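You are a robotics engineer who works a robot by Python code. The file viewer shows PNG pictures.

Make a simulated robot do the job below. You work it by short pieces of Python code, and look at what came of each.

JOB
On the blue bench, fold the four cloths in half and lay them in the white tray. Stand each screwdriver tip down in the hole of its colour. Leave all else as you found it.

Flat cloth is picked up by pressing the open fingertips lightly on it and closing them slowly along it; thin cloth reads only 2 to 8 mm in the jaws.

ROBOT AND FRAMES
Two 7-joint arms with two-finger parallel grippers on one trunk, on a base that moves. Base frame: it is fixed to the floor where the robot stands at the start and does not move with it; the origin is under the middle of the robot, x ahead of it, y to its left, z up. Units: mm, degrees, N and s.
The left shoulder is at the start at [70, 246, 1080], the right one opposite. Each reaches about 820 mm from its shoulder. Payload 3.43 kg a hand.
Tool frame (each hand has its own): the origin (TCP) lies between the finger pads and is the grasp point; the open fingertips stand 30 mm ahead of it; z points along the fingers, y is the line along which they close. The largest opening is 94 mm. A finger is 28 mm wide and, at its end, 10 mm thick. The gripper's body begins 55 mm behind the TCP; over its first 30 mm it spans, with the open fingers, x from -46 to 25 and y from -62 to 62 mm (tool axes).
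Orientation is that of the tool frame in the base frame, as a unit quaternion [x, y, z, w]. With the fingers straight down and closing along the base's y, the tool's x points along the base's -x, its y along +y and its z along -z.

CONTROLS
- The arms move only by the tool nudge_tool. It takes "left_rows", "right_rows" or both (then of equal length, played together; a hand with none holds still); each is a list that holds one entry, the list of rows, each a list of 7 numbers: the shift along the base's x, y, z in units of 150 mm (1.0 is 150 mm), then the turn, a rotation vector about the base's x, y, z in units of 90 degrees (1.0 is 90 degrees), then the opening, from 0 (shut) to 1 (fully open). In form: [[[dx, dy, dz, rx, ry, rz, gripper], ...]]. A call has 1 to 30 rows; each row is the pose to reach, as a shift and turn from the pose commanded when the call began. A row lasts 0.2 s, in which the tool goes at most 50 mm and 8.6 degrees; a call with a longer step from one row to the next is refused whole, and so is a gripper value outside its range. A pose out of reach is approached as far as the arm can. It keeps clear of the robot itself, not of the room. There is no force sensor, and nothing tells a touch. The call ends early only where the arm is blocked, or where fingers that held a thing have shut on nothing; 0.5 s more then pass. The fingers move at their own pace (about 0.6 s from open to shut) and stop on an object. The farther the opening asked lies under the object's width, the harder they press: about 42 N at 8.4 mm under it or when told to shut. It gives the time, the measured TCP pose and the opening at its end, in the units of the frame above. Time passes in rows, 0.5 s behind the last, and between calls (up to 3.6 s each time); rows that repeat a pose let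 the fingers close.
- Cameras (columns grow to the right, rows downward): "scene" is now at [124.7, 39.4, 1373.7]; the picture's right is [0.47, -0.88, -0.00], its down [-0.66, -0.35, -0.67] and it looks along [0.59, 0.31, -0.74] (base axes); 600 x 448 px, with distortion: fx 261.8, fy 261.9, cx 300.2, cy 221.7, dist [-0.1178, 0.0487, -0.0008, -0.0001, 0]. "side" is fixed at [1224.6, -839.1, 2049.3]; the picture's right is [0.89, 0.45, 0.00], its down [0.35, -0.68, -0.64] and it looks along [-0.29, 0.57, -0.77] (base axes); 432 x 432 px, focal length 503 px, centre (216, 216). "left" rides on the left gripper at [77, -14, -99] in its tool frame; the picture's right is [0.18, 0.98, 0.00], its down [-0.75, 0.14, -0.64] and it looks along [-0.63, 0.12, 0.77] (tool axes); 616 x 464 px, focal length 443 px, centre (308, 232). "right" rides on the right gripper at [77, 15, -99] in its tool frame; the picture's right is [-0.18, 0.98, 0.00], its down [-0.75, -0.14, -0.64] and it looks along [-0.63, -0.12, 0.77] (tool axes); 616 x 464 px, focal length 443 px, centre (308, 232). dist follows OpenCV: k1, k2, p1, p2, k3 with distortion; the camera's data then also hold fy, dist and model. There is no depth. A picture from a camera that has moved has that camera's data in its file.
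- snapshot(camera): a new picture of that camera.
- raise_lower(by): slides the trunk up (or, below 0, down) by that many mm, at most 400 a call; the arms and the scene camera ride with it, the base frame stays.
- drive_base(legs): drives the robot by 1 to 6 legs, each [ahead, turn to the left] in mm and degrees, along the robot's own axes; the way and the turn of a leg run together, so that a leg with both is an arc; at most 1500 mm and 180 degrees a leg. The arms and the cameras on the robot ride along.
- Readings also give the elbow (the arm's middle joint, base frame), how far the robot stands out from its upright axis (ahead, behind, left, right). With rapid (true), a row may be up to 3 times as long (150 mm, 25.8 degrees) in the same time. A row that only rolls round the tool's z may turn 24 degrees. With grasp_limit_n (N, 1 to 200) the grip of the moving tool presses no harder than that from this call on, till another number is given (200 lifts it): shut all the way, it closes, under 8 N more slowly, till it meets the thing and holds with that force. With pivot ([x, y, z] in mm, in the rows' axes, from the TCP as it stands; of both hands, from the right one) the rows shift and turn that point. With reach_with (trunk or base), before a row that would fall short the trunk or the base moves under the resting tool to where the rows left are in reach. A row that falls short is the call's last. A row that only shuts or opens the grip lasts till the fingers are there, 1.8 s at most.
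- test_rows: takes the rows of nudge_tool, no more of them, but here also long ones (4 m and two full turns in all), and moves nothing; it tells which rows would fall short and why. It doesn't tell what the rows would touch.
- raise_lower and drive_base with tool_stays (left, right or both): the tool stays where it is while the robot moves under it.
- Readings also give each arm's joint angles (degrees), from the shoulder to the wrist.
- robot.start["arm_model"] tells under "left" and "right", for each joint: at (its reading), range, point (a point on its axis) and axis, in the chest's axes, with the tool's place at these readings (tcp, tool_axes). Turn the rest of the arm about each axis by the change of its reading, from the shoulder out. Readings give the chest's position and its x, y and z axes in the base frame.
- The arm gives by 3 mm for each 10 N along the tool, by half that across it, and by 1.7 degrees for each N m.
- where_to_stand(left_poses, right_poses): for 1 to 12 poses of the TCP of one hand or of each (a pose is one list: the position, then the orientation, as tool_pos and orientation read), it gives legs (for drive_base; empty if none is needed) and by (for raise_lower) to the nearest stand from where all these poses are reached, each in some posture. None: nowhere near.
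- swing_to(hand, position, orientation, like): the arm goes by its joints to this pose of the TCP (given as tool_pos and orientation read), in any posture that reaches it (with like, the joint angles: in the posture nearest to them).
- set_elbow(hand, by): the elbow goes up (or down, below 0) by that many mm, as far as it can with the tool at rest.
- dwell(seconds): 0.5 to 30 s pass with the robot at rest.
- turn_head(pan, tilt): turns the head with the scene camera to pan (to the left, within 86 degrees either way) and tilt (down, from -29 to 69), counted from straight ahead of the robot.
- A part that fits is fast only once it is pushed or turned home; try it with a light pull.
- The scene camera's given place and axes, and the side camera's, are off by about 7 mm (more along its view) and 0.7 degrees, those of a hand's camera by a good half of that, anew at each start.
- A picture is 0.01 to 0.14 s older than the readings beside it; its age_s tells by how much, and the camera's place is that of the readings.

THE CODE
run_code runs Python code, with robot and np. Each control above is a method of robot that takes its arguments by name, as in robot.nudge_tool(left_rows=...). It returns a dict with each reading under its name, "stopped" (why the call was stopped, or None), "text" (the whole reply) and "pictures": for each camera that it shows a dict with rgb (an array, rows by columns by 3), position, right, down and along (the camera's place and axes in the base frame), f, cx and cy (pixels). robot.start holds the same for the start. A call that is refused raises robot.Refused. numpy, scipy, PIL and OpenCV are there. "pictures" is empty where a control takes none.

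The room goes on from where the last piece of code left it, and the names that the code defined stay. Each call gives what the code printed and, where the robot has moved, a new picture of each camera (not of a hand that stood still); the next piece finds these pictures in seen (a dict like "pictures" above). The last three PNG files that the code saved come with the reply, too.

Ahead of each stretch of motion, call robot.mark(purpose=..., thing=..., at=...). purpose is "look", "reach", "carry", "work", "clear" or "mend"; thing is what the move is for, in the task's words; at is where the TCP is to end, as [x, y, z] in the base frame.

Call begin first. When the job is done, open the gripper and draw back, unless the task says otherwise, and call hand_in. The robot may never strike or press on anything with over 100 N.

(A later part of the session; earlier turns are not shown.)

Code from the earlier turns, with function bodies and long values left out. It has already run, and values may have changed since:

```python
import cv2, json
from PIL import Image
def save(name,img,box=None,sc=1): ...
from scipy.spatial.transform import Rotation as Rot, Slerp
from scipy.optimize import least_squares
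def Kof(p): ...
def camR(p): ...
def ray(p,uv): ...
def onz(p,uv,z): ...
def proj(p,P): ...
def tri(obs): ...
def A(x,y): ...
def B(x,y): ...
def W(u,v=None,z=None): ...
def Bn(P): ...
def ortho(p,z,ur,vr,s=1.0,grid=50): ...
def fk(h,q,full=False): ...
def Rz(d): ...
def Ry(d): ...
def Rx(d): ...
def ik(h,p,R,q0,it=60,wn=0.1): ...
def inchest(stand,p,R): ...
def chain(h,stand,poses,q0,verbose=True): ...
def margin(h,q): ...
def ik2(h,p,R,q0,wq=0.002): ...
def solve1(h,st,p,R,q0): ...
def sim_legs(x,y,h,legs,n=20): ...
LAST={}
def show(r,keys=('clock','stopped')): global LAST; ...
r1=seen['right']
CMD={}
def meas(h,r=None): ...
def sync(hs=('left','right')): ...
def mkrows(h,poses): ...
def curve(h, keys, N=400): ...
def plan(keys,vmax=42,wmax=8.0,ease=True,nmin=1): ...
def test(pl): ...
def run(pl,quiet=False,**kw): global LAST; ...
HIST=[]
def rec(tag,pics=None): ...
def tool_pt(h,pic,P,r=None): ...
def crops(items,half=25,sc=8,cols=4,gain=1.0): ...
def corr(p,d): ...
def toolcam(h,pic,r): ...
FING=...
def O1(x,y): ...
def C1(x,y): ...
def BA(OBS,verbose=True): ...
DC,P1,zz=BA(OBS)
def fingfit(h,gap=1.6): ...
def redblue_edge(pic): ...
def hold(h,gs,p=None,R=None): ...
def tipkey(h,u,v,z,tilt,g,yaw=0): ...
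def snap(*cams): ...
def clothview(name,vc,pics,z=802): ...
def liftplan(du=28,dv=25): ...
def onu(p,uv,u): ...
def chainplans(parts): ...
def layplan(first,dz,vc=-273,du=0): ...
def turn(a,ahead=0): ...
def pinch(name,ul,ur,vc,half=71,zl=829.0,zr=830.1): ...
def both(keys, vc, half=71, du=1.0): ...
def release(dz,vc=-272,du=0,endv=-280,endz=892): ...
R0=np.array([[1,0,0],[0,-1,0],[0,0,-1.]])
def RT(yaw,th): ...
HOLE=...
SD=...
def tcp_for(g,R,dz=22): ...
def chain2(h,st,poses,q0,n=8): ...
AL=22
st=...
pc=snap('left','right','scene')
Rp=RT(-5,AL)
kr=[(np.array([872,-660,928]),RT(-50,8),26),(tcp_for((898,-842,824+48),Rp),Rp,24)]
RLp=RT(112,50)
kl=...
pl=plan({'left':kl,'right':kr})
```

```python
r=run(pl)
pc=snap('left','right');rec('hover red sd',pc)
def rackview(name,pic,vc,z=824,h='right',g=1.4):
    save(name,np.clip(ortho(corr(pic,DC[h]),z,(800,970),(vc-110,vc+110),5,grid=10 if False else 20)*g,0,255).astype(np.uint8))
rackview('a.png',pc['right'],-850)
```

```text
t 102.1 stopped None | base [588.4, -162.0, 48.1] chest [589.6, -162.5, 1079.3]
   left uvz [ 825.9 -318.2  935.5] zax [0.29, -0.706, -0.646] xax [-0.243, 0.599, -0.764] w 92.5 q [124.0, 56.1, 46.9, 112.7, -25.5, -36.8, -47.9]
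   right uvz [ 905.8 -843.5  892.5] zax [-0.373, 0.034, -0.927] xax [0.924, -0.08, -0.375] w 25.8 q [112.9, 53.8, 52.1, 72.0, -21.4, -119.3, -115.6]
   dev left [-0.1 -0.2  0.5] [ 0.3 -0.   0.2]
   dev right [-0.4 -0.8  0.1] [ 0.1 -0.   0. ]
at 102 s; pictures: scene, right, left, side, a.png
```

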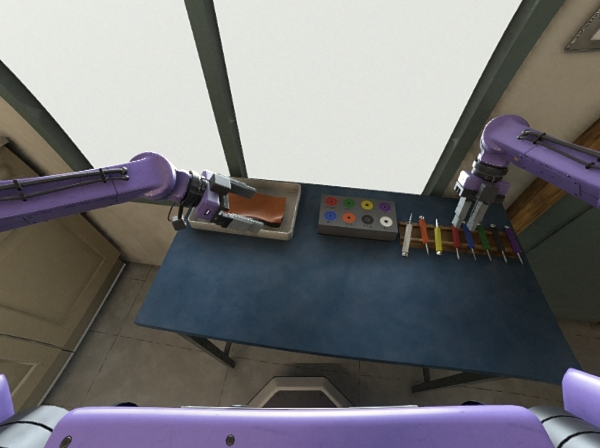

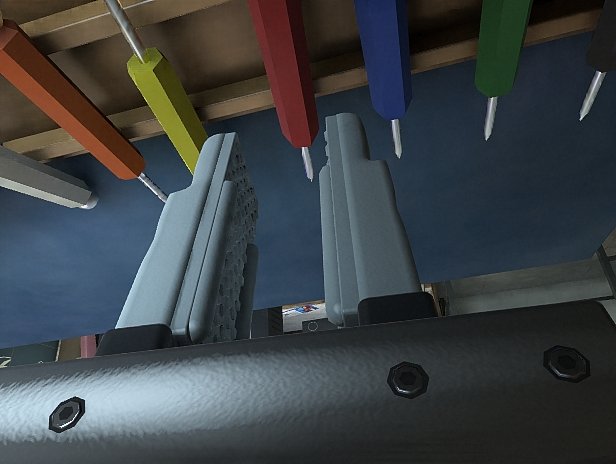

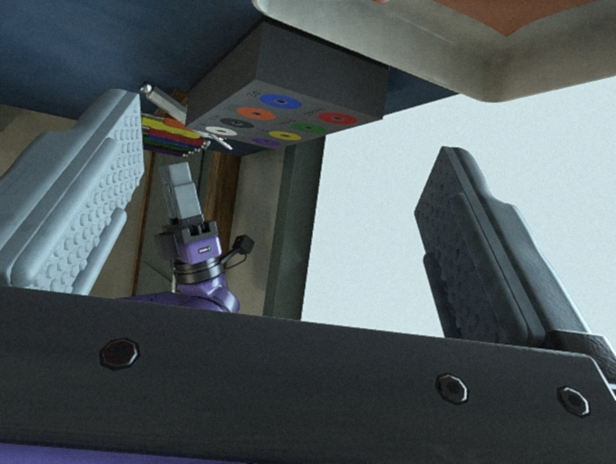

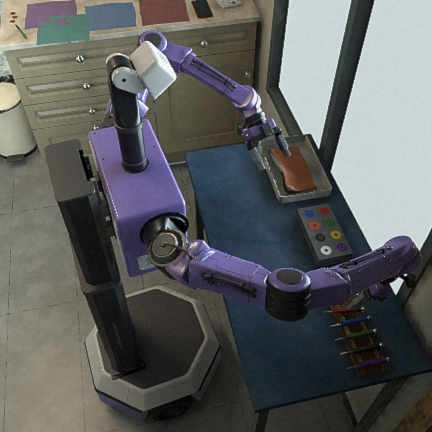

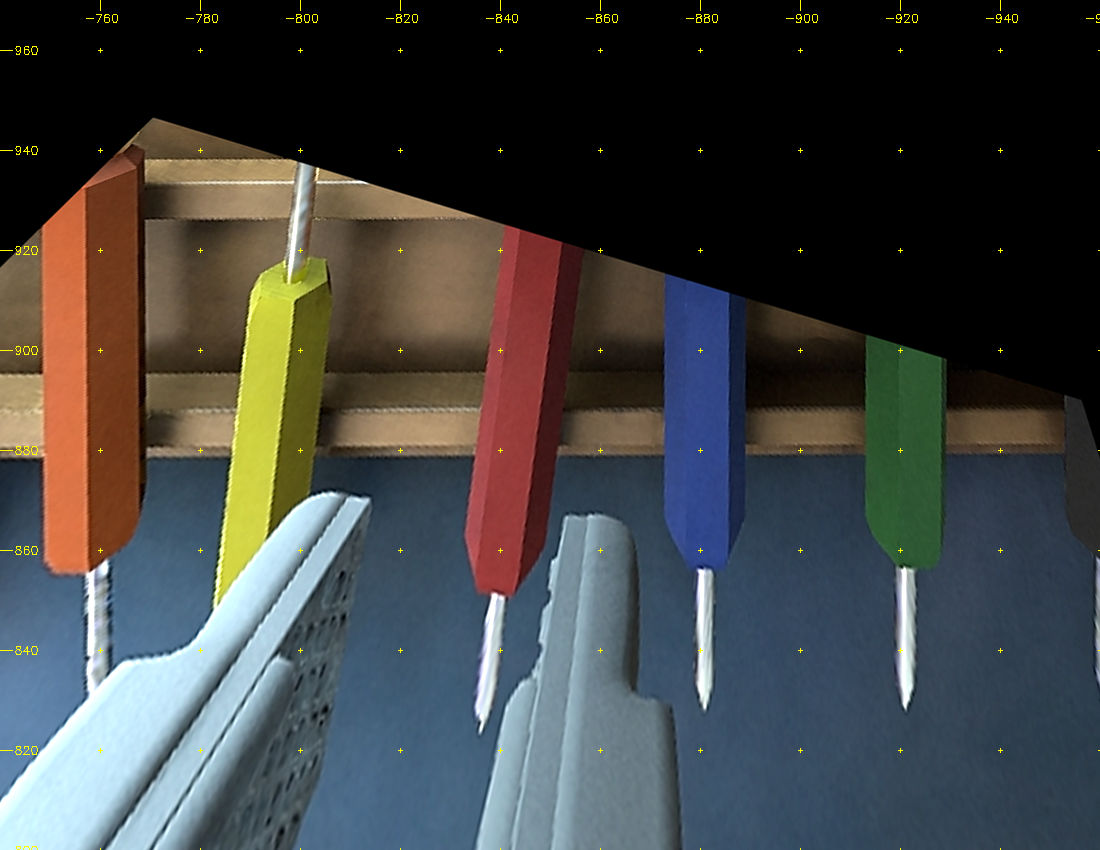

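```python
H={x['tag']:x for x in HIST}
def cp(tag,h): return corr(H[tag]['pics'][h],DC[h])
lo_,ro_,lt,rh=cp('hover orange','left'),cp('hover orange','right'),cp('turned orange','left'),cp('hover red sd','right')
for nm,ob in {'red':[(lo_,(588.5,145.5)),(lt,(289.7,228.3)),(rh,(311.5,182))],'blue':[(lo_,(540,236)),(rh,(399,159))],'green':[(lo_,(498.5,297)),(ro_,(85,299)),(rh,(487,140.5))],'black':[(ro_,(39.5,238)),(rh,(581,119.5))]}.items():
    P,e=tri(ob);print(nm,Bn(P),e)
for z in(812,815,818,821):
    print(z,'L near rail',Bn(onz(lt,[(236,85),(246,73)],z))[:,0],'R',Bn(onz(rh,[(230,113),(227,104)],z))[:,0],'| far rail L',Bn(onz(lt,[(388,88),(396,80)],z))[:,0],'R',Bn(onz(rh,[(75,48),(70,30)],z))[:,0])
save('a.png',np.clip(rh['rgb']*1.5,0,255).astype(np.uint8),(0,0,420,220),3.5)
save('b.png',np.clip(seen['left']['rgb'][::-1,::-1]*1.5,0,255).astype(np.uint8),(200,240,500,464),5)
```

```text
red [ 823.3 -834.6  823.4] [4.93, 0.87, 3.07]
blue [ 828.1 -879.3  823.7] [3.69, 3.42]
green [ 829.2 -920.   824.3] [3.46, 2.01, 3.07]
black [ 830.  -960.6  824.8] [0.91, 0.98]
812 L near rail [872.1 879.4] R [869.8 875.2] | far rail L [921.6 927.5] R [918.2 925. ]
815 L near rail [872.6 879.8] R [872.7 878. ] | far rail L [921.3 927.2] R [920.1 926.8]
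818 L near rail [873.1 880.1] R [875.5 880.7] | far rail L [921.  926.8] R [922.  928.5]
821 L near rail [873.6 880.5] R [878.4 883.5] | far rail L [920.7 926.4] R [923.8 930.2]
at 102 s; pictures: a.png, b.png
```

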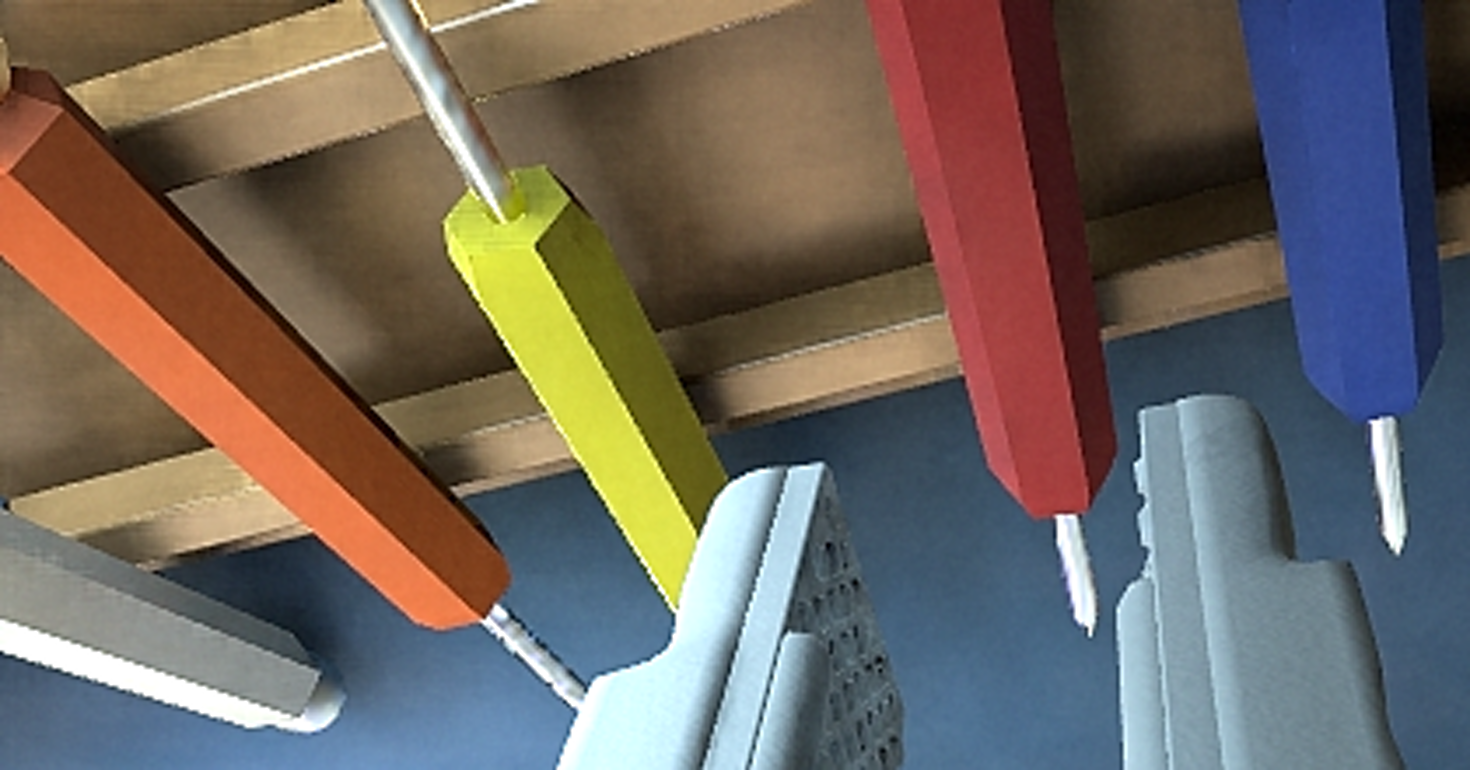

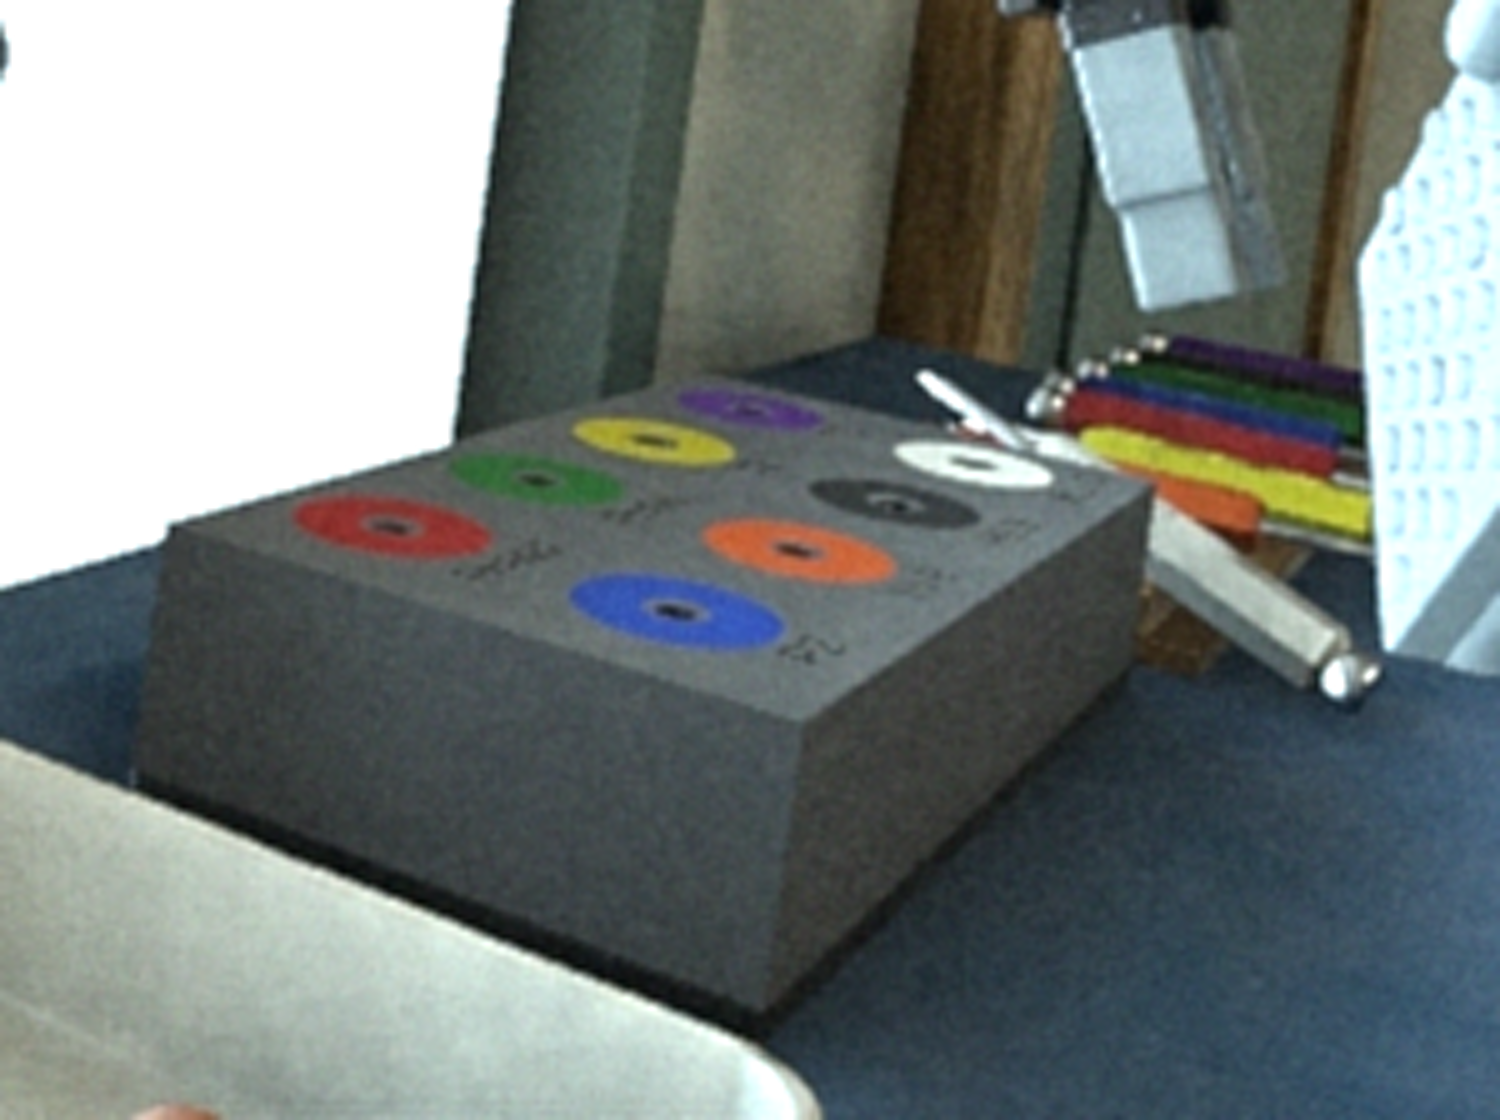

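```python
DZ=23
def godown(g,Rp,op=24,close=True):
    dv=meas('right')[0]-CMD['right'][0];dv[2]=0
    P=tcp_for(g,Rp,DZ)-0.7*dv
    pl=plan({'right':[(P+[0,0,22],Rp,op),(P,Rp,op)]},vmax=16)
    r=run(pl,quiet=True)
    d=meas('right')[0]-CMD['right'][0];print('dev at grasp',d,r['stopped'])
    if close and not r['stopped'] and abs(d[2])<1.2:
        r=run({'right':hold('right',[0])},grasp_limit_n=25)
    return r
Rp=RT(-7.2,AL)
r=godown((898,-845.8,824),Rp)
```

```text
dev at grasp [ 0.2 -0.2 -0.3] None
t 104.8 stopped None | base [588.4, -162.0, 48.1] chest [589.7, -162.3, 1079.3]
   left uvz [ 826.1 -318.1  935.4] zax [0.292, -0.705, -0.646] xax [-0.243, 0.598, -0.763] w 92.5 q [124.0, 56.1, 46.9, 112.7, -25.5, -36.9, -47.9]
   right uvz [ 907.4 -846.5  845.4] zax [-0.375, 0.044, -0.926] xax [0.919, -0.113, -0.378] w 14.5 q [107.2, 52.9, 51.8, 69.8, -25.4, -111.8, -119.6]
   dev right [ 0.6 -0.2  0.1] [-0.1  0.2  0.2]
at 105 s; pictures: scene, right, side
```

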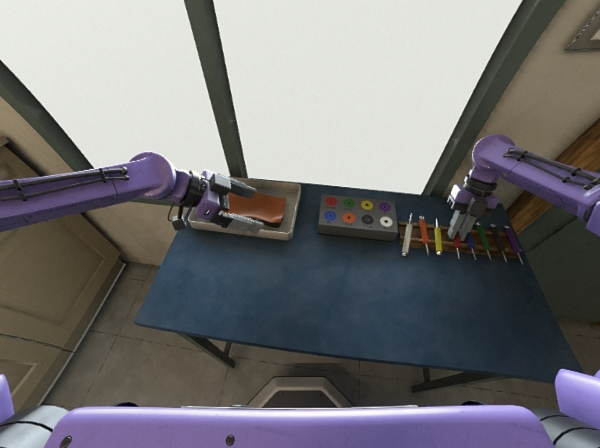

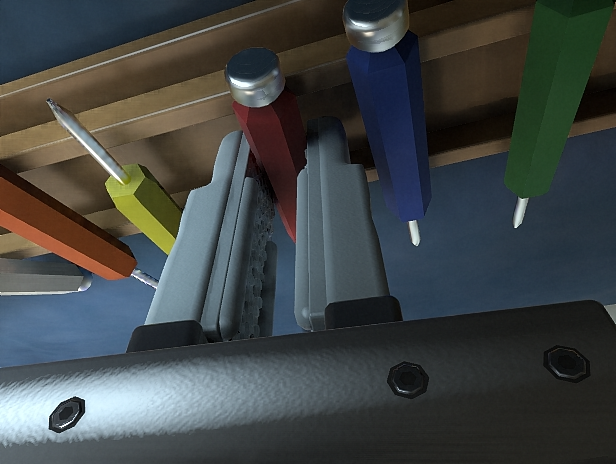

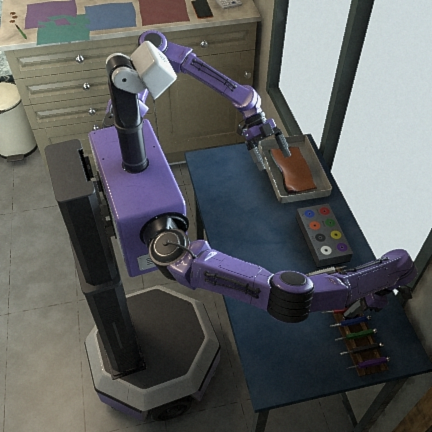

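```python
rec('grasp red sd')
def totool(P):
    p,R=meas('right');return R.T@(np.array(P,float)-p)
TIP=totool((823.3,-836.2,824));print('tip in tool',TIP,'axis',meas('right')[1].T@Rz(-7.2)@[-1,0,0])
TIP[1]=0
ZT=846.3
RI=RT(0,AL-90)
def gkey(G,yaw,th,g=0):
    R=RT(yaw,th);return (tcp_for(G,R,DZ),R,g)
def tipat(P,R=None,g=0):
    R=RI if R is None else R
    return (np.array(P,float)-R@TIP,R,g)
def carryplan(c,yaw,hover=13):
    p,R=CMD['right'];G=p+DZ*R[:,2];hu,hv=HOLE[c]
    end=tipat((hu,hv,ZT+hover));zG=(end[0]+DZ*RI[:,2])[2]
    f=lambda s:G[1]+(hv-G[1])*s
    ks=[(p+[0,0,32],R,0),gkey((G[0]+0.1*(hu-G[0]),f(0.22),912),yaw*0.6,-5),gkey((G[0]+0.6*(hu-G[0])-6,f(0.66),zG+12),yaw*0.2,-46),(end[0]+[0,-4,9],RI,0),end]
    return plan({'right':ks},vmax=40)
pl=carryplan('red',-7.2)
print(np.array([p+R@TIP for p,R,g in pl['right']]))
t=test(pl)
if 'every row' in t['text']:
    robot.mark(purpose='carry',thing='red screwdriver to the red hole',at=W(tipat((*HOLE['red'],ZT-33))[0]).tolist())
    r=run(pl)
    pc=snap('left','right');rec('over red',pc)
    save('a.png',np.clip(pc['left']['rgb'][::-1,::-1]*1.5,0,255).astype(np.uint8),(200,200,440,400),6)
```

```text
tip in tool [-70.4  -0.   51.8] axis [-0.9 -0.   0.4]
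[[ 822.8 -835.7  843.2]
 [ 824.6 -831.7  864.1]
 [ 827.2 -812.3  872.4]
 [ 831.2 -785.4  876.5]
 [ 838.  -760.3  877.1]
 [ 847.  -735.8  877.1]
 [ 857.5 -709.8  877.4]
 [ 869.3 -682.2  877.8]
 [ 882.1 -652.8  877.7]
 [ 895.7 -621.4  876.7]
 [ 913.1 -583.8  875.1]
 [ 932.3 -545.9  873. ]
 [ 950.3 -512.1  868.8]
 [ 951.5 -506.   859.3]]
14 rows: every row is in reach
t 108.1 stopped None | base [588.4, -162.0, 48.1] chest [589.6, -162.3, 1078.7]
   left uvz [ 826.  -318.1  935.4] zax [0.292, -0.705, -0.646] xax [-0.243, 0.598, -0.763] w 92.5 q [124.1, 56.1, 46.9, 112.7, -25.5, -36.9, -47.8]
   right uvz [ 929.3 -506.2  944. ] zax [0.927, 0.002, -0.375] xax [0.375, 0.002, 0.927] w 14.5 q [112.0, 25.3, 57.9, 114.5, -122.1, -94.4, -36.1]
   dev right [-0.5 -0.2 -0. ] [-0.1 -0.   0.2]
at 108 s; pictures: scene, right, side, a.png
```

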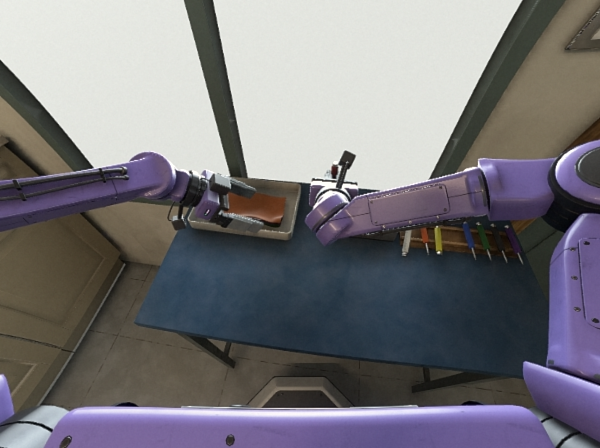

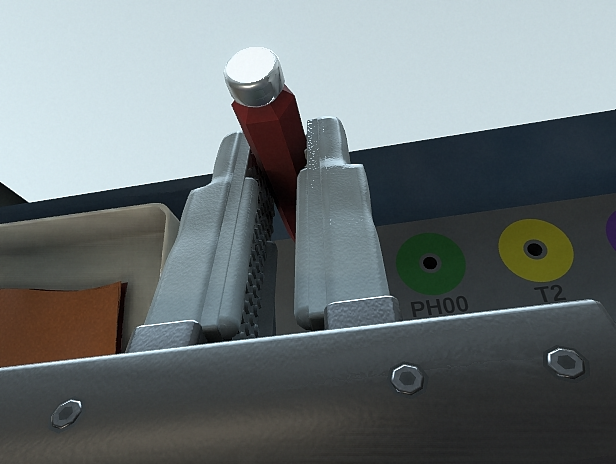

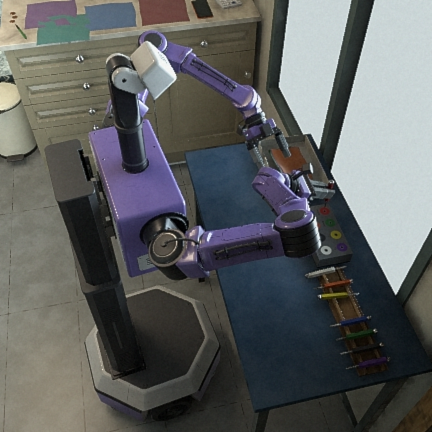

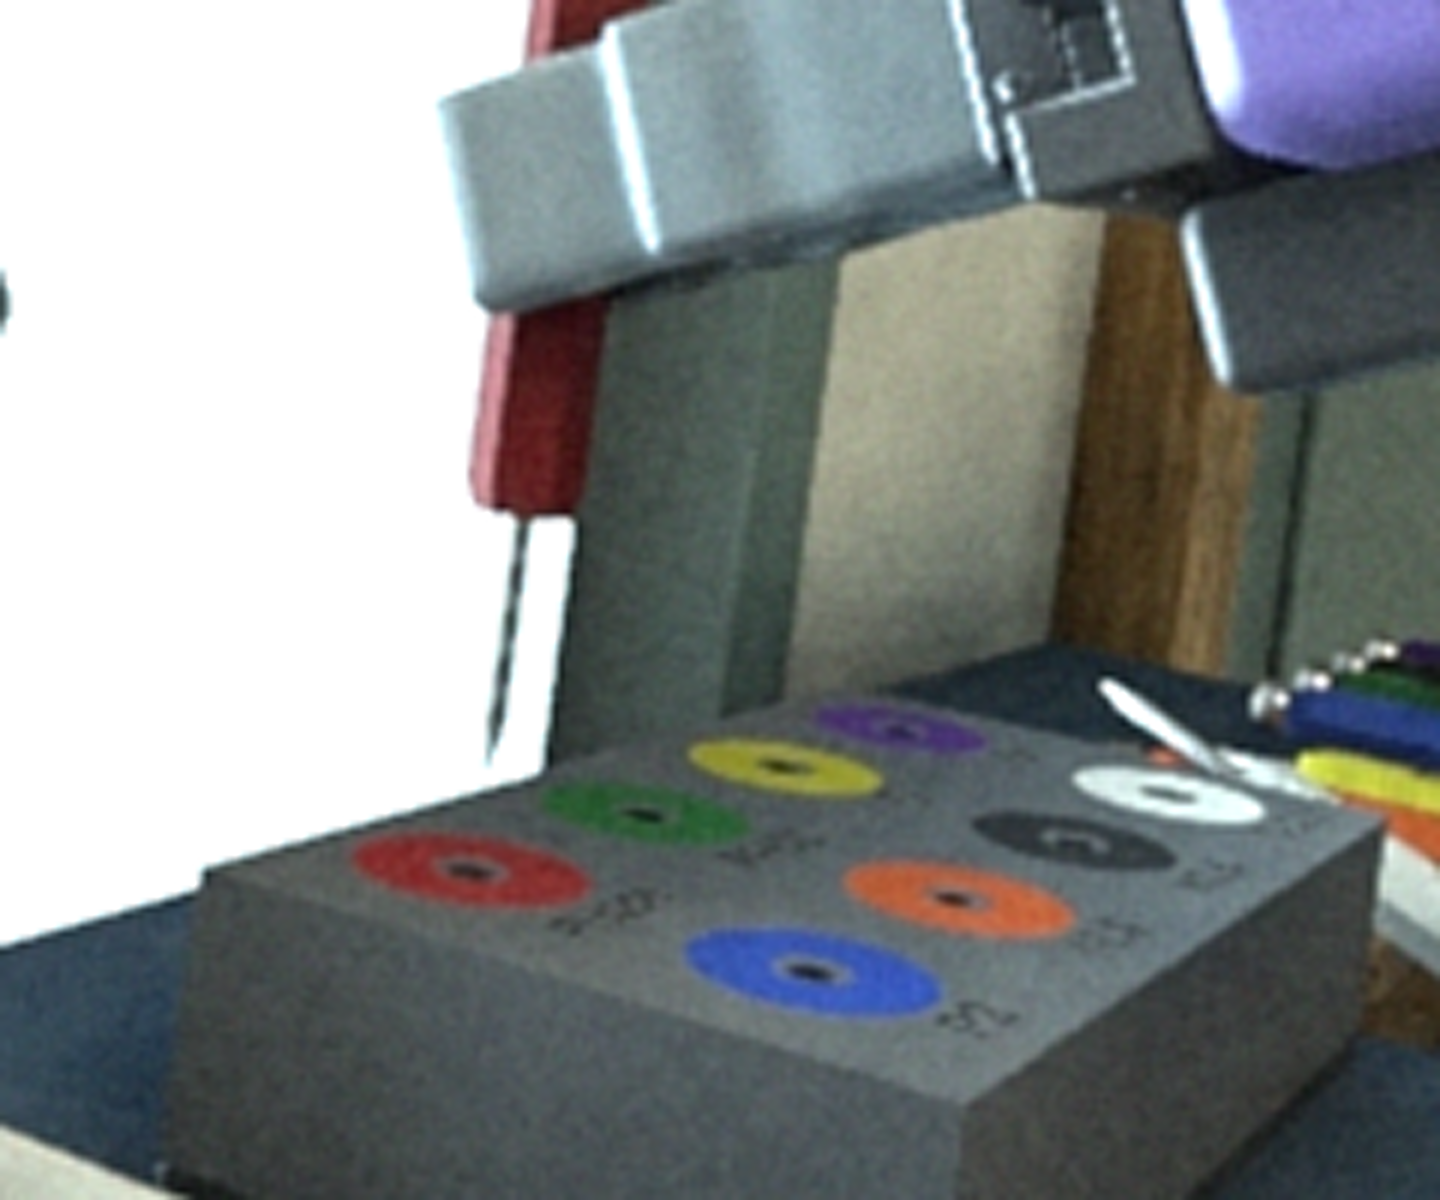

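```python
from scipy.ndimage import map_coordinates
def samp(pic,uv):
    im=pic['rgb'].astype(float);return np.stack([map_coordinates(im[...,k],[uv[:,1],uv[:,0]],order=1,cval=np.nan) for k in range(3)],-1)
def ringfit(pic,c0,z=None,r0=16.4,it=3):
    z=ZT if z is None else z
    c=np.array(c0,float);an=np.radians(np.arange(0,360,4));dirs=np.c_[np.cos(an),np.sin(an)]
    rad=r0
    for k in range(it):
        w=[5,2.5,1.6][k];rs=np.linspace(rad-w,rad+w,41)
        X=c+dirs[:,None,:]*rs[None,:,None]
        uv=proj(pic,W(np.c_[X.reshape(-1,2),np.full(X.size//2,z)]))
        col=samp(pic,uv).reshape(len(an),len(rs),3)
        ins=samp(pic,proj(pic,W(np.c_[c+dirs*11,np.full(len(an),z)])));out=samp(pic,proj(pic,W(np.c_[c+dirs*21,np.full(len(an),z)])))
        if np.isnan(ins).any(1).mean()>0.5: return None
        ci=np.nanmedian(ins,0);co=np.nanmedian(out,0);dd=ci-co
        if np.linalg.norm(dd)<12: return None
        s=((col-co)@dd)/(dd@dd);pts_=[]
        for i in range(len(an)):
            if np.isnan(s[i]).any() or s[i,0]<0.65 or abs(s[i,-1])>0.35: continue
            if np.linalg.norm(col[i,-1]-co)>0.45*np.linalg.norm(dd)+4: continue
            j=np.where((s[i,:-1]>=0.5)&(s[i,1:]<0.5))[0]
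            if len(j)!=1: continue
            j=j[0];pts_.append(c+dirs[i]*(rs[j]+(rs[1]-rs[0])*(s[i,j]-.5)/(s[i,j]-s[i,j+1])))
        if len(pts_)<30: return None
        pts_=np.array(pts_)
        r=least_squares(lambda p:np.linalg.norm(pts_-p[:2],axis=1)-p[2],[*c,rad],loss='soft_l1',f_scale=0.2);c=r.x[:2];rad=r.x[2]
    return c,rad,len(pts_),np.std(r.fun)
H={x['tag']:x for x in HIST}
RING=[]
cands=[('r1','right',r1)]+[(t,h,H[t]['pics'][h]) for t in H for h in('left','right') if h in H[t]['pics']]
for t,h,p in cands:
    q=corr(p,DC[h])
    for c,(u,v) in HOLE.items():
        X=W(u,v,ZT)
        if (X-q['position'])@q['along']<50: continue
        uv=proj(q,X)
        if not(5<uv[0]<610 and 5<uv[1]<330): continue
        f=ringfit(q,(u,v))
        if f and 15<f[1]<18 and f[3]<0.5:
            print(t,h,c,np.round(f[0],2).tolist(),'r %.2f n %d sd %.2f'%f[1:]);RING.append((t,h,p,c,proj(q,W(*f[0],ZT)),f[1],f[2]))
```

```text
r1 right yellow [950.12, -607.32] r 15.91 n 90 sd 0.06
r1 right purple [950.58, -654.95] r 15.92 n 90 sd 0.05
lift green left red [951.95, -506.8] r 15.89 n 90 sd 0.08
lift green left blue [901.51, -507.14] r 15.93 n 90 sd 0.09
lift purple left blue [899.17, -506.63] r 15.98 n 70 sd 0.09
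lift purple right blue [904.52, -508.87] r 16.26 n 63 sd 0.05
over red right green [951.97, -557.38] r 16.05 n 88 sd 0.05
over red right yellow [952.28, -605.46] r 16.07 n 90 sd 0.06
at 108 s; pictures: none, as the robot has not moved
```

```python
def overlay(pic,box,sc,segs=(),dots=(),gain=1.5,flip=False):
    im=np.clip(pic['rgb'][box[1]:box[3],box[0]:box[2]].astype(float)*gain,0,255).astype(np.uint8)
    im=cv2.resize(im,None,fx=sc,fy=sc,interpolation=cv2.INTER_CUBIC)
    f=lambda P:tuple(int(round(x*16)) for x in((proj(pic,W(P))-box[:2]+.5)*sc-.5))
    for a,b,col in segs: cv2.line(im,f(a),f(b),col,1,cv2.LINE_AA,4)
    for a,col in dots: cv2.circle(im,f(a),40,col,-1,cv2.LINE_AA,4)
    return np.ascontiguousarray(im[::-1,::-1]) if flip else im
def sdmodel(tip,ax,side):
    o=np.cross(ax,side);segs=[(tip,tip-ax*122,(0,255,0))]
    for k in range(6):
        d=8*(np.cos(np.radians(60*k))*side+np.sin(np.radians(60*k))*o)
        segs.append((tip-ax*36+d,tip-ax*110+d,(255,255,0)))
    cs=[tip-ax*121.5+6*(np.cos(a)*side+np.sin(a)*o) for a in np.linspace(0,2*np.pi,25)]
    return segs+[(cs[i],cs[i+1],(0,255,255)) for i in range(24)]
p,R=meas('right');AXT=np.array([-np.cos(np.radians(AL)),0,np.sin(np.radians(AL))])
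tipw=p+R@TIP;print(tipw)
rq=cp('over red','right');lq=cp('over red','left')
print(Bn(rq['position']),totool(Bn(corr(H['over red']['pics']['right'],np.zeros(6))['position'])))
Image.fromarray(overlay(rq,(190,30,400,300),5,sdmodel(tipw,R@AXT,R[:,1]),[((951.7,-509.3,ZT),(255,0,255))],gain=2.0)).save('a.png')
HR={c:(u+(0.2 if u>930 else 0.0),v-3.1) for c,(u,v) in HOLE.items()}
Image.fromarray(overlay(lq,(200,70,400,260),7,sdmodel(tipw,R@AXT,R[:,1]),[((*HR[c],ZT),(255,0,255)) for c in HR],gain=1.2,flip=True)).save('b.png')
```

```text
[ 951.  -506.3  859.3]
[ 867.7 -526.8 1046.6] [ 77.1  15.3 -99.5]
at 108 s; pictures: a.png, b.png
```

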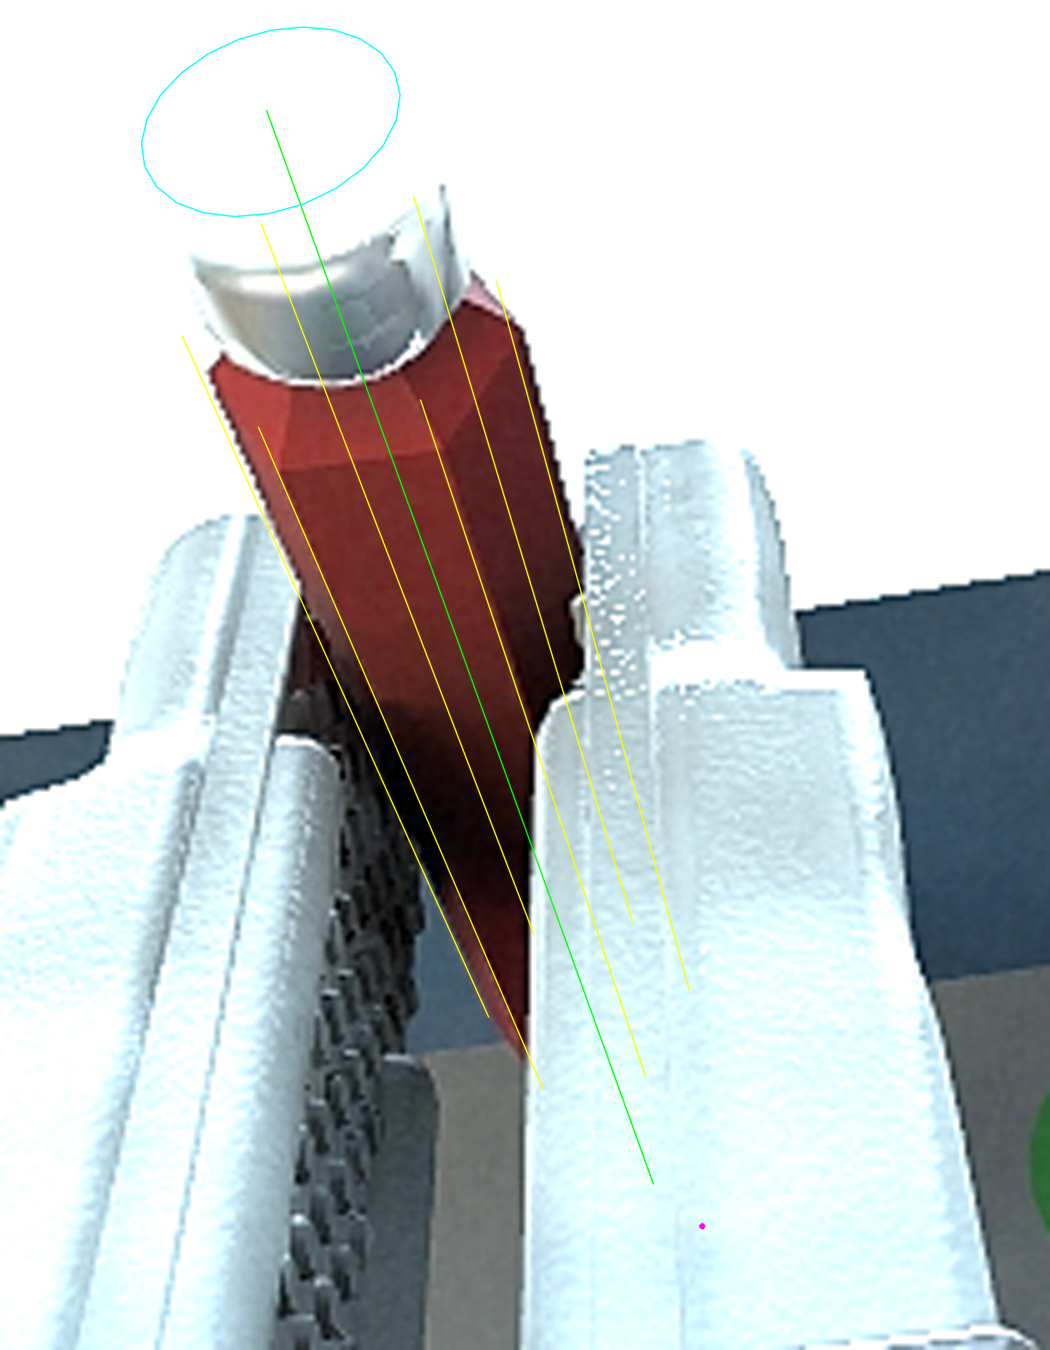

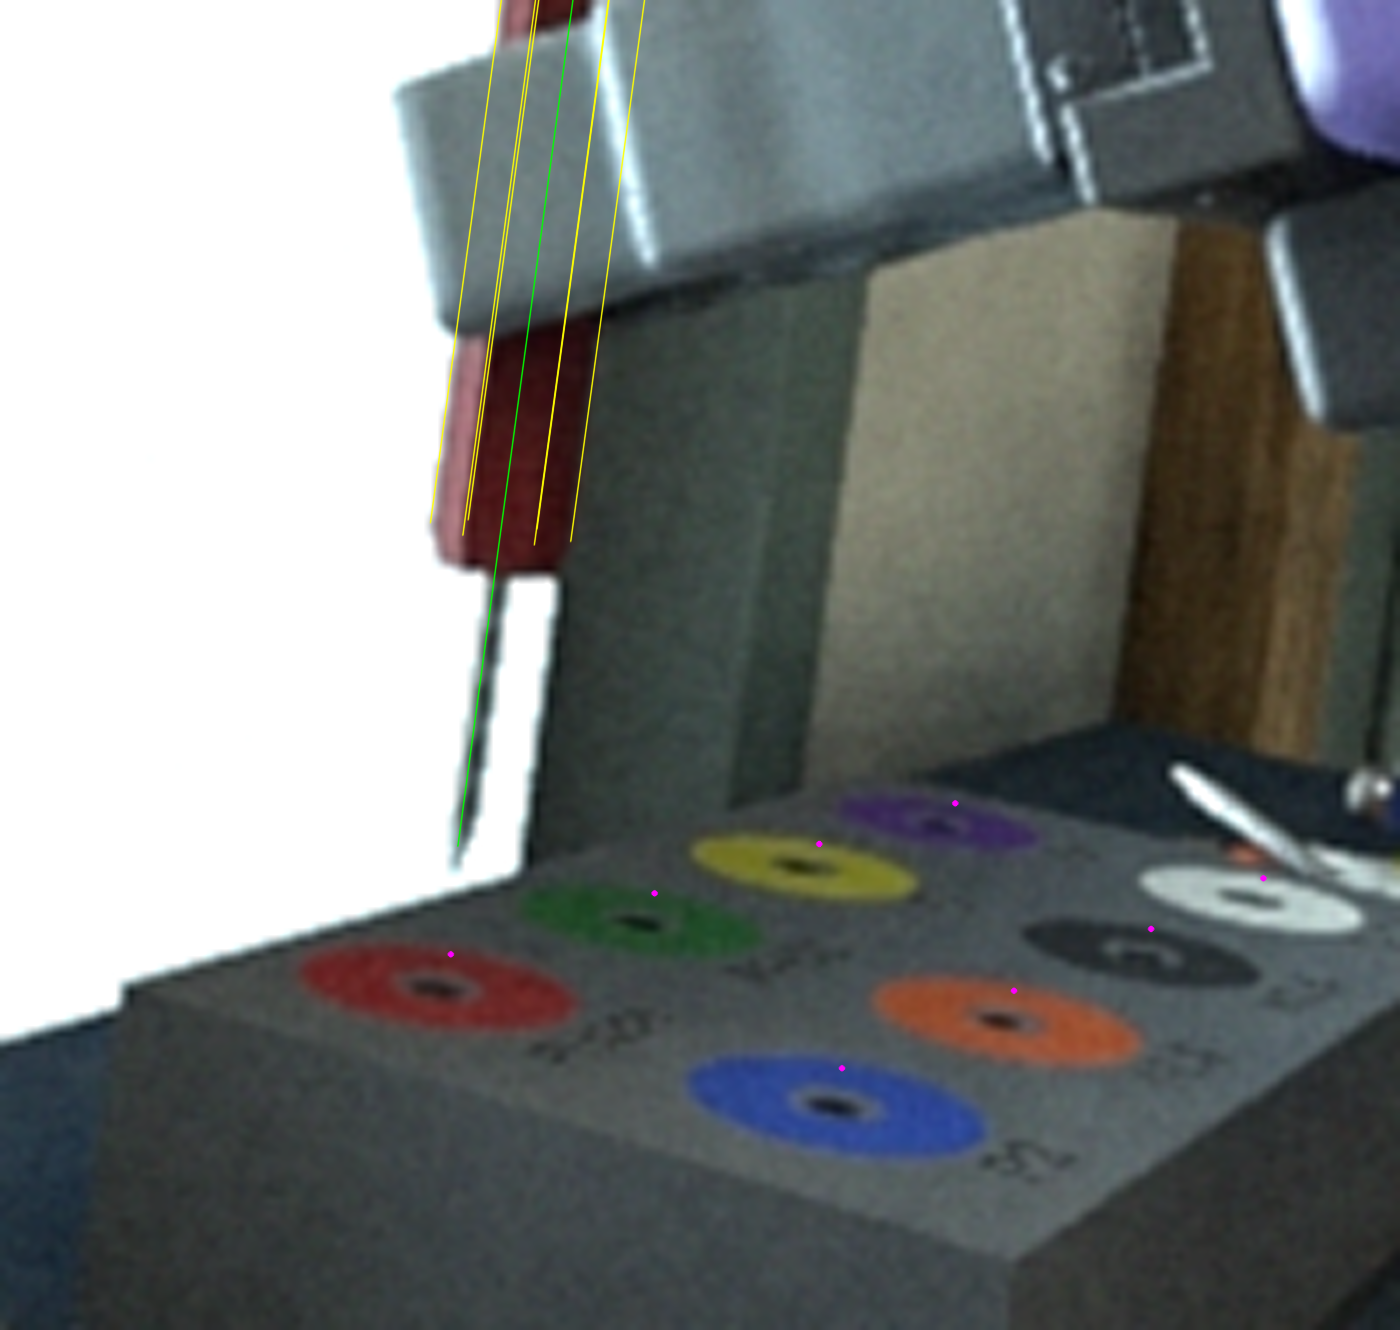

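```python
man={'red':(436,987),'green':(640,921),'yellow':(800,865),'purple':(938,824),'blue':(833,1105),'orange':(1003,1020),'black':(1138,954),'white':(1250,899)}
man={c:np.array([400-x/7-.5,260-y/7-.5]) for c,(x,y) in man.items()}
r_=least_squares(lambda d:np.r_[d/[2,2,2,.5,.5,.5],np.ravel([(proj(corr(lq,d),W(*HR[c],ZT))-man[c])/.3 for c in man])],np.zeros(6));print(np.round(r_.x,2).tolist(),np.round(r_.fun[6:]*.3,1))
lq2=corr(lq,r_.x);pl_=H['over red']['pics']['left']
RING=[x for x in RING if not(x[0]=='over red' and x[1]=='left')]
for c in HR:
    f=ringfit(lq2,HR[c],r0=16)
    uv=man[c]
    if f:
        uv2=proj(lq2,W(*f[0],ZT));print(c,np.round(uv2-man[c],2),'r %.2f n %d sd %.2f'%f[1:])
        if f[2]>45: uv=(uv+uv2)/2
    RING.append(('over red','left',pl_,c,uv,None,0))
GI={'red':(1,0),'green':(1,1),'yellow':(1,2),'purple':(1,3),'blue':(0,0),'orange':(0,1),'black':(0,2),'white':(0,3)}
def grid(g,c):
    i,j=GI[c];return np.array([g[0],g[1],g[2]])+Rz(g[3])@[i*g[4],-j*g[5],0]
gr=H['grasp red sd']['pics']['right']
PT=[('t red','hover orange','left',(588.5,145.5)),('t red','turned orange','left',(289.7,228.3)),('t red','hover red sd','right',(311.5,182)),
('t blue','hover orange','left',(540,236)),('t blue','hover red sd','right',(399,159)),('t blue','grasp red sd','right',(417,247)),
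('t green','hover orange','left',(498.5,297)),('t green','hover orange','right',(85,299)),('t green','hover red sd','right',(487,140.5)),('t green','grasp red sd','right',(515,229)),
('t black','hover orange','right',(39.5,238)),('t black','hover red sd','right',(581,119.5)),
('t yellow','turned orange','left',(412.5,22.5)),('t yellow','grasp red sd','right',(48,99))]
save('a.png',crops([(H[t]['pics'][h],uv) for k,t,h,uv in PT],half=14,sc=10,cols=5,gain=1.3))
save('b.png',crops([(H['over red']['pics']['right'],uv) for uv in[(243,132),(307,120)]]+[(gr,uv) for uv in[(243,132),(307,120)]],half=14,sc=12,gain=1.2))
```

```text
[2.05, 3.35, 3.15, 0.08, -0.6, 0.08] [ 0.  -0.   0.1  0.  -0.5 -0.4 -0.1  0.   0.2  0.3  0.1  0.   0.   0.1  0.2 -0. ]
red [-0.2  0.1] r 15.78 n 84 sd 0.16
green [0.3 0.3] r 15.65 n 70 sd 0.37
yellow [-0.8 -0.3] r 16.07 n 69 sd 0.28
purple [0.2 0.2] r 15.50 n 52 sd 0.31
blue [-0.8  0.1] r 15.87 n 88 sd 0.16
orange [-0.6 -0.1] r 16.11 n 74 sd 0.25
black [0.1 0.2] r 15.61 n 78 sd 0.28
white [-0.6 -0.1] r 16.48 n 79 sd 0.38
at 108 s; pictures: a.png, b.png
```

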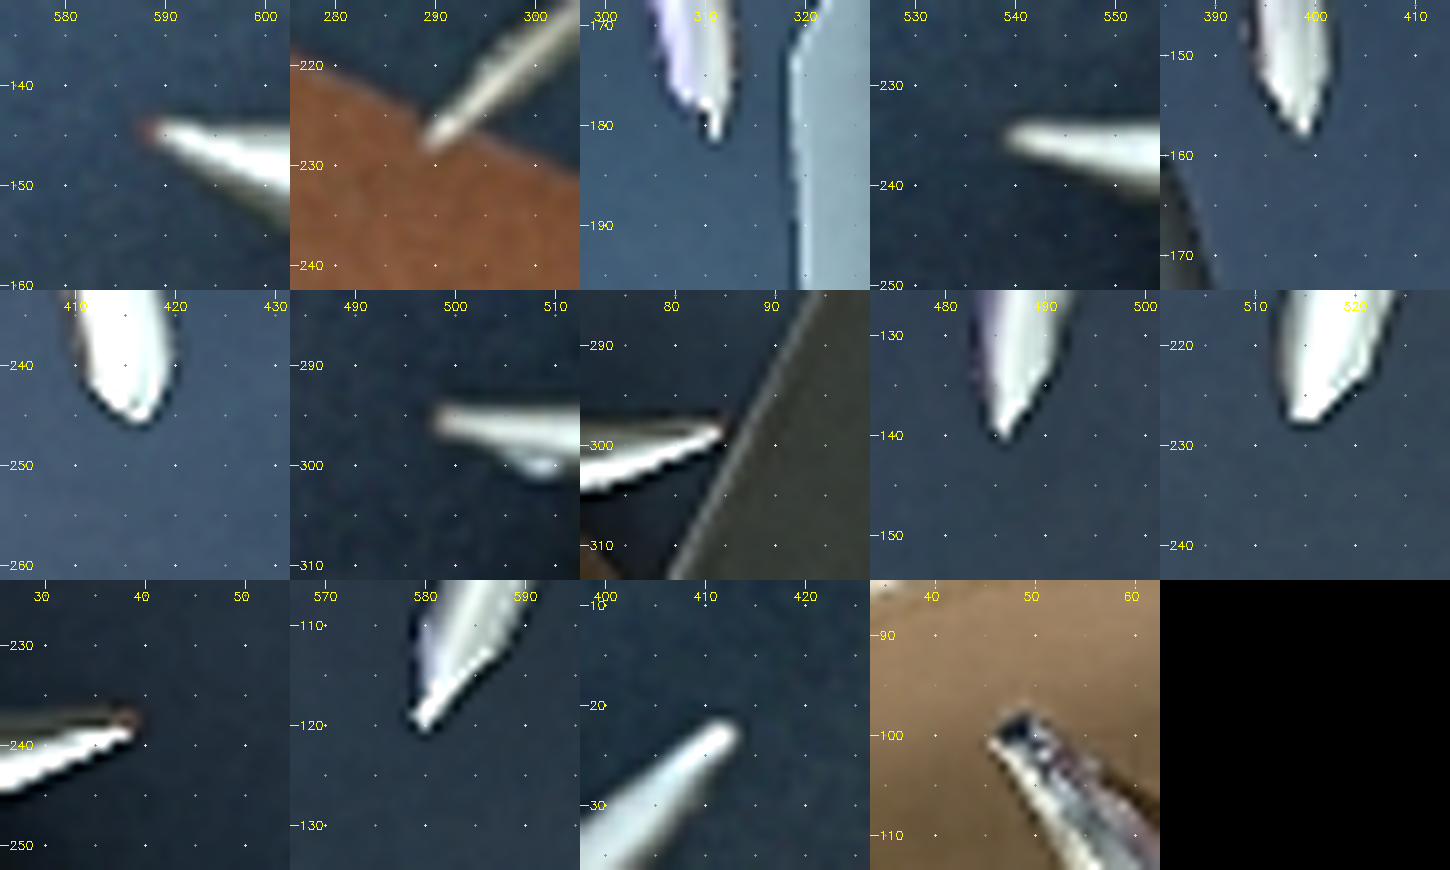

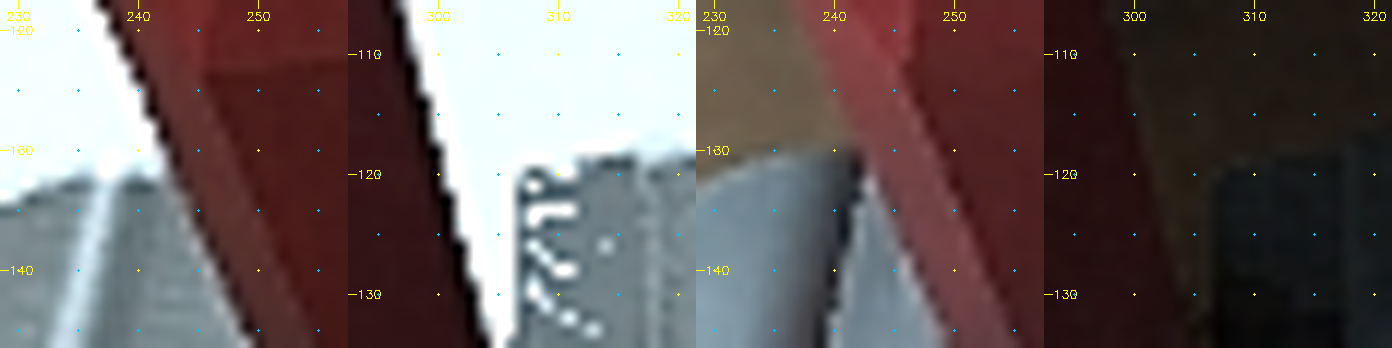

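```python
TCm={}
for h in('left','right'):
    L=[toolcam(h,x['pics'][h],x['r']) for x in HIST if h in x['pics']]
    Pm=np.array([q['position'] for q in L]);Rm=Rot.from_matrix([camR(q).T for q in L]);m=Rm.mean()
    print(h,np.round(Pm.mean(0),2).tolist(),np.round(Pm.std(0),2).tolist(),np.round((Rm*m.inv()).as_rotvec(degrees=True).std(0),2).tolist())
    q=dict(L[0]);q['position']=Pm.mean(0);q['right'],q['down'],q['along']=m.as_matrix().T;TCm[h]=q
PT=[('t red','hover orange','left',(587.8,144.5)),('t red','turned orange','left',(289,228.3)),('t red','hover red sd','right',(311,181.3)),
('t blue','hover orange','left',(539,235)),('t blue','hover red sd','right',(398.8,157.8)),('t blue','grasp red sd','right',(416.7,245.3)),
('t green','hover orange','left',(498,295.5)),('t green','hover orange','right',(85,298.7)),('t green','hover red sd','right',(485.7,139.8)),('t green','grasp red sd','right',(515,227.3)),
('t black','hover orange','right',(39.3,238)),('t black','hover red sd','right',(579.7,119.7)),
('t yellow','turned orange','left',(412.8,22.3)),('t yellow','grasp red sd','right',(47.3,99))]
FING['right']+=[((1,1,14.5),(306.8,119.6))]
def BA2(RING,PT,verbose=True):
    keys=sorted({(x[0],x[1]) for x in RING}|{(x[1],x[2]) for x in PT});pn=sorted({x[0] for x in PT})
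    pic={(x[0],x[1]):x[2] for x in RING};pic.update({(t,h):H[t]['pics'][h] for _,t,h,_ in PT})
    def un(x): return {'left':x[:6],'right':x[6:12]},x[12:15],x[15:21],dict(zip(keys,x[21:21+6*len(keys)].reshape(-1,6))),dict(zip(pn,x[21+6*len(keys):].reshape(-1,3)))
    def f(x):
        D,fg,g,dp,P=un(x);res=[]
        for h in D:
            res+=list(D[h]/[4,4,4,.4,.4,.4]);q=corr(TCm[h],D[h])
            X=[(sx*(14+fg[1]),sy*(w/2+fg[0]),30+fg[2]) for (sx,sy,w),uv in FING[h]]
            res+=list(((proj(q,X)-[uv for _,uv in FING[h]])/0.8).ravel())
        res+=list((fg-[1.5,0,0])/[1,.5,.3]);res+=[(g[4]-50)/.5,(g[5]-48)/.3]
        Q={k:corr(corr(pic[k],D[k[1]]),dp[k]) for k in keys}
        for k in keys: res+=list(dp[k]/[.8,.8,.8,.15,.15,.15])
        for t,h,p,c,uv,rad,n in RING:
            res+=list((proj(Q[t,h],W(grid(g,c)))-uv)/0.4)
        for k,t,h,uv in PT: res+=list((proj(Q[t,h],W(P[k]))-uv)/0.7)
        return np.array(res)
    P0=[Bn(tri([(corr(pic[t,h],DC[h]),uv) for k,t,h,uv in PT if k==n])[0]) for n in pn]
    r=least_squares(f,np.r_[DC['left'],DC['right'],1.5,0,0,902,-508,ZT,0,50,48,np.zeros(6*len(keys)),np.ravel(P0)],loss='soft_l1',max_nfev=25)
    D,fg,g,dp,P=un(r.x);sd=np.sqrt(np.diag(np.linalg.inv(r.jac.T@r.jac)))
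    if verbose:
        print({h:np.round(D[h],2).tolist() for h in D},np.round(sd[:12],2).tolist(),'fg',np.round(fg,2).tolist());print('grid',np.round(g,2).tolist(),np.round(sd[15:21],2).tolist(),'rms',np.sqrt(np.mean(r.fun**2)))
        for k in keys: print(k,np.round(dp[k],2).tolist())
        print(P)
    return D,g,dp,P
D2,G2,DP,PP=BA2(RING,PT)
```

```text
left [76.8, -14.82, -99.13] [0.27, 0.21, 0.17] [0.05, 0.05, 0.05]
right [78.07, 14.75, -99.41] [0.4, 0.33, 0.14] [0.04, 0.05, 0.05]
{'left': [6.33, 1.34, 3.39, 0.06, 0.0, 0.2], 'right': [4.96, -0.59, 7.21, -0.22, 0.42, -0.22]} [0.51, 0.54, 0.67, 0.17, 0.17, 0.13, 0.7, 0.79, 0.65, 0.3, 0.25, 0.15] fg [1.07, -0.06, -0.04]
grid [901.59, -509.13, 844.25, 0.4, 50.28, 48.21] [0.69, 0.6, 0.93, 0.19, 0.27, 0.19] rms 0.5466851990297832
('grasp red sd', 'right') [-0.68, -0.08, -0.2, 0.01, -0.06, 0.01]
('hover orange', 'left') [0.01, 1.39, 0.14, -0.11, 0.01, 0.03]
('hover orange', 'right') [0.53, -0.27, 0.24, 0.04, 0.09, 0.01]
('hover red sd', 'right') [-0.51, -0.05, -0.01, 0.01, -0.07, -0.0]
('lift green', 'left') [0.04, -0.18, 0.09, 0.04, -0.01, -0.02]
('lift purple', 'left') [0.21, 0.17, -0.07, -0.04, 0.05, -0.0]
('lift purple', 'right') [1.02, -0.42, 0.2, 0.04, 0.12, 0.07]
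('over red', 'left') [-0.06, 0.62, 0.21, 0.02, -0.06, 0.05]
('over red', 'right') [-0.19, 0.36, 0.23, -0.05, -0.05, -0.03]
('r1', 'right') [0.08, 0.55, 0.07, -0.08, 0.01, 0.04]
('turned orange', 'left') [0.09, 0.27, 0.19, -0.04, 0.01, 0.01]
{'t black': array([ 827.9, -960.2,  823.5]), 't blue': array([ 827.5, -880. ,  823.5]), 't green': array([ 827.7, -920.1,  823.7]), 't red': array([ 822.6, -835.2,  823.4]), 't yellow': array([ 947.6, -801.6,  822.8])}
at 108 s; pictures: none, as the robot has not moved
```

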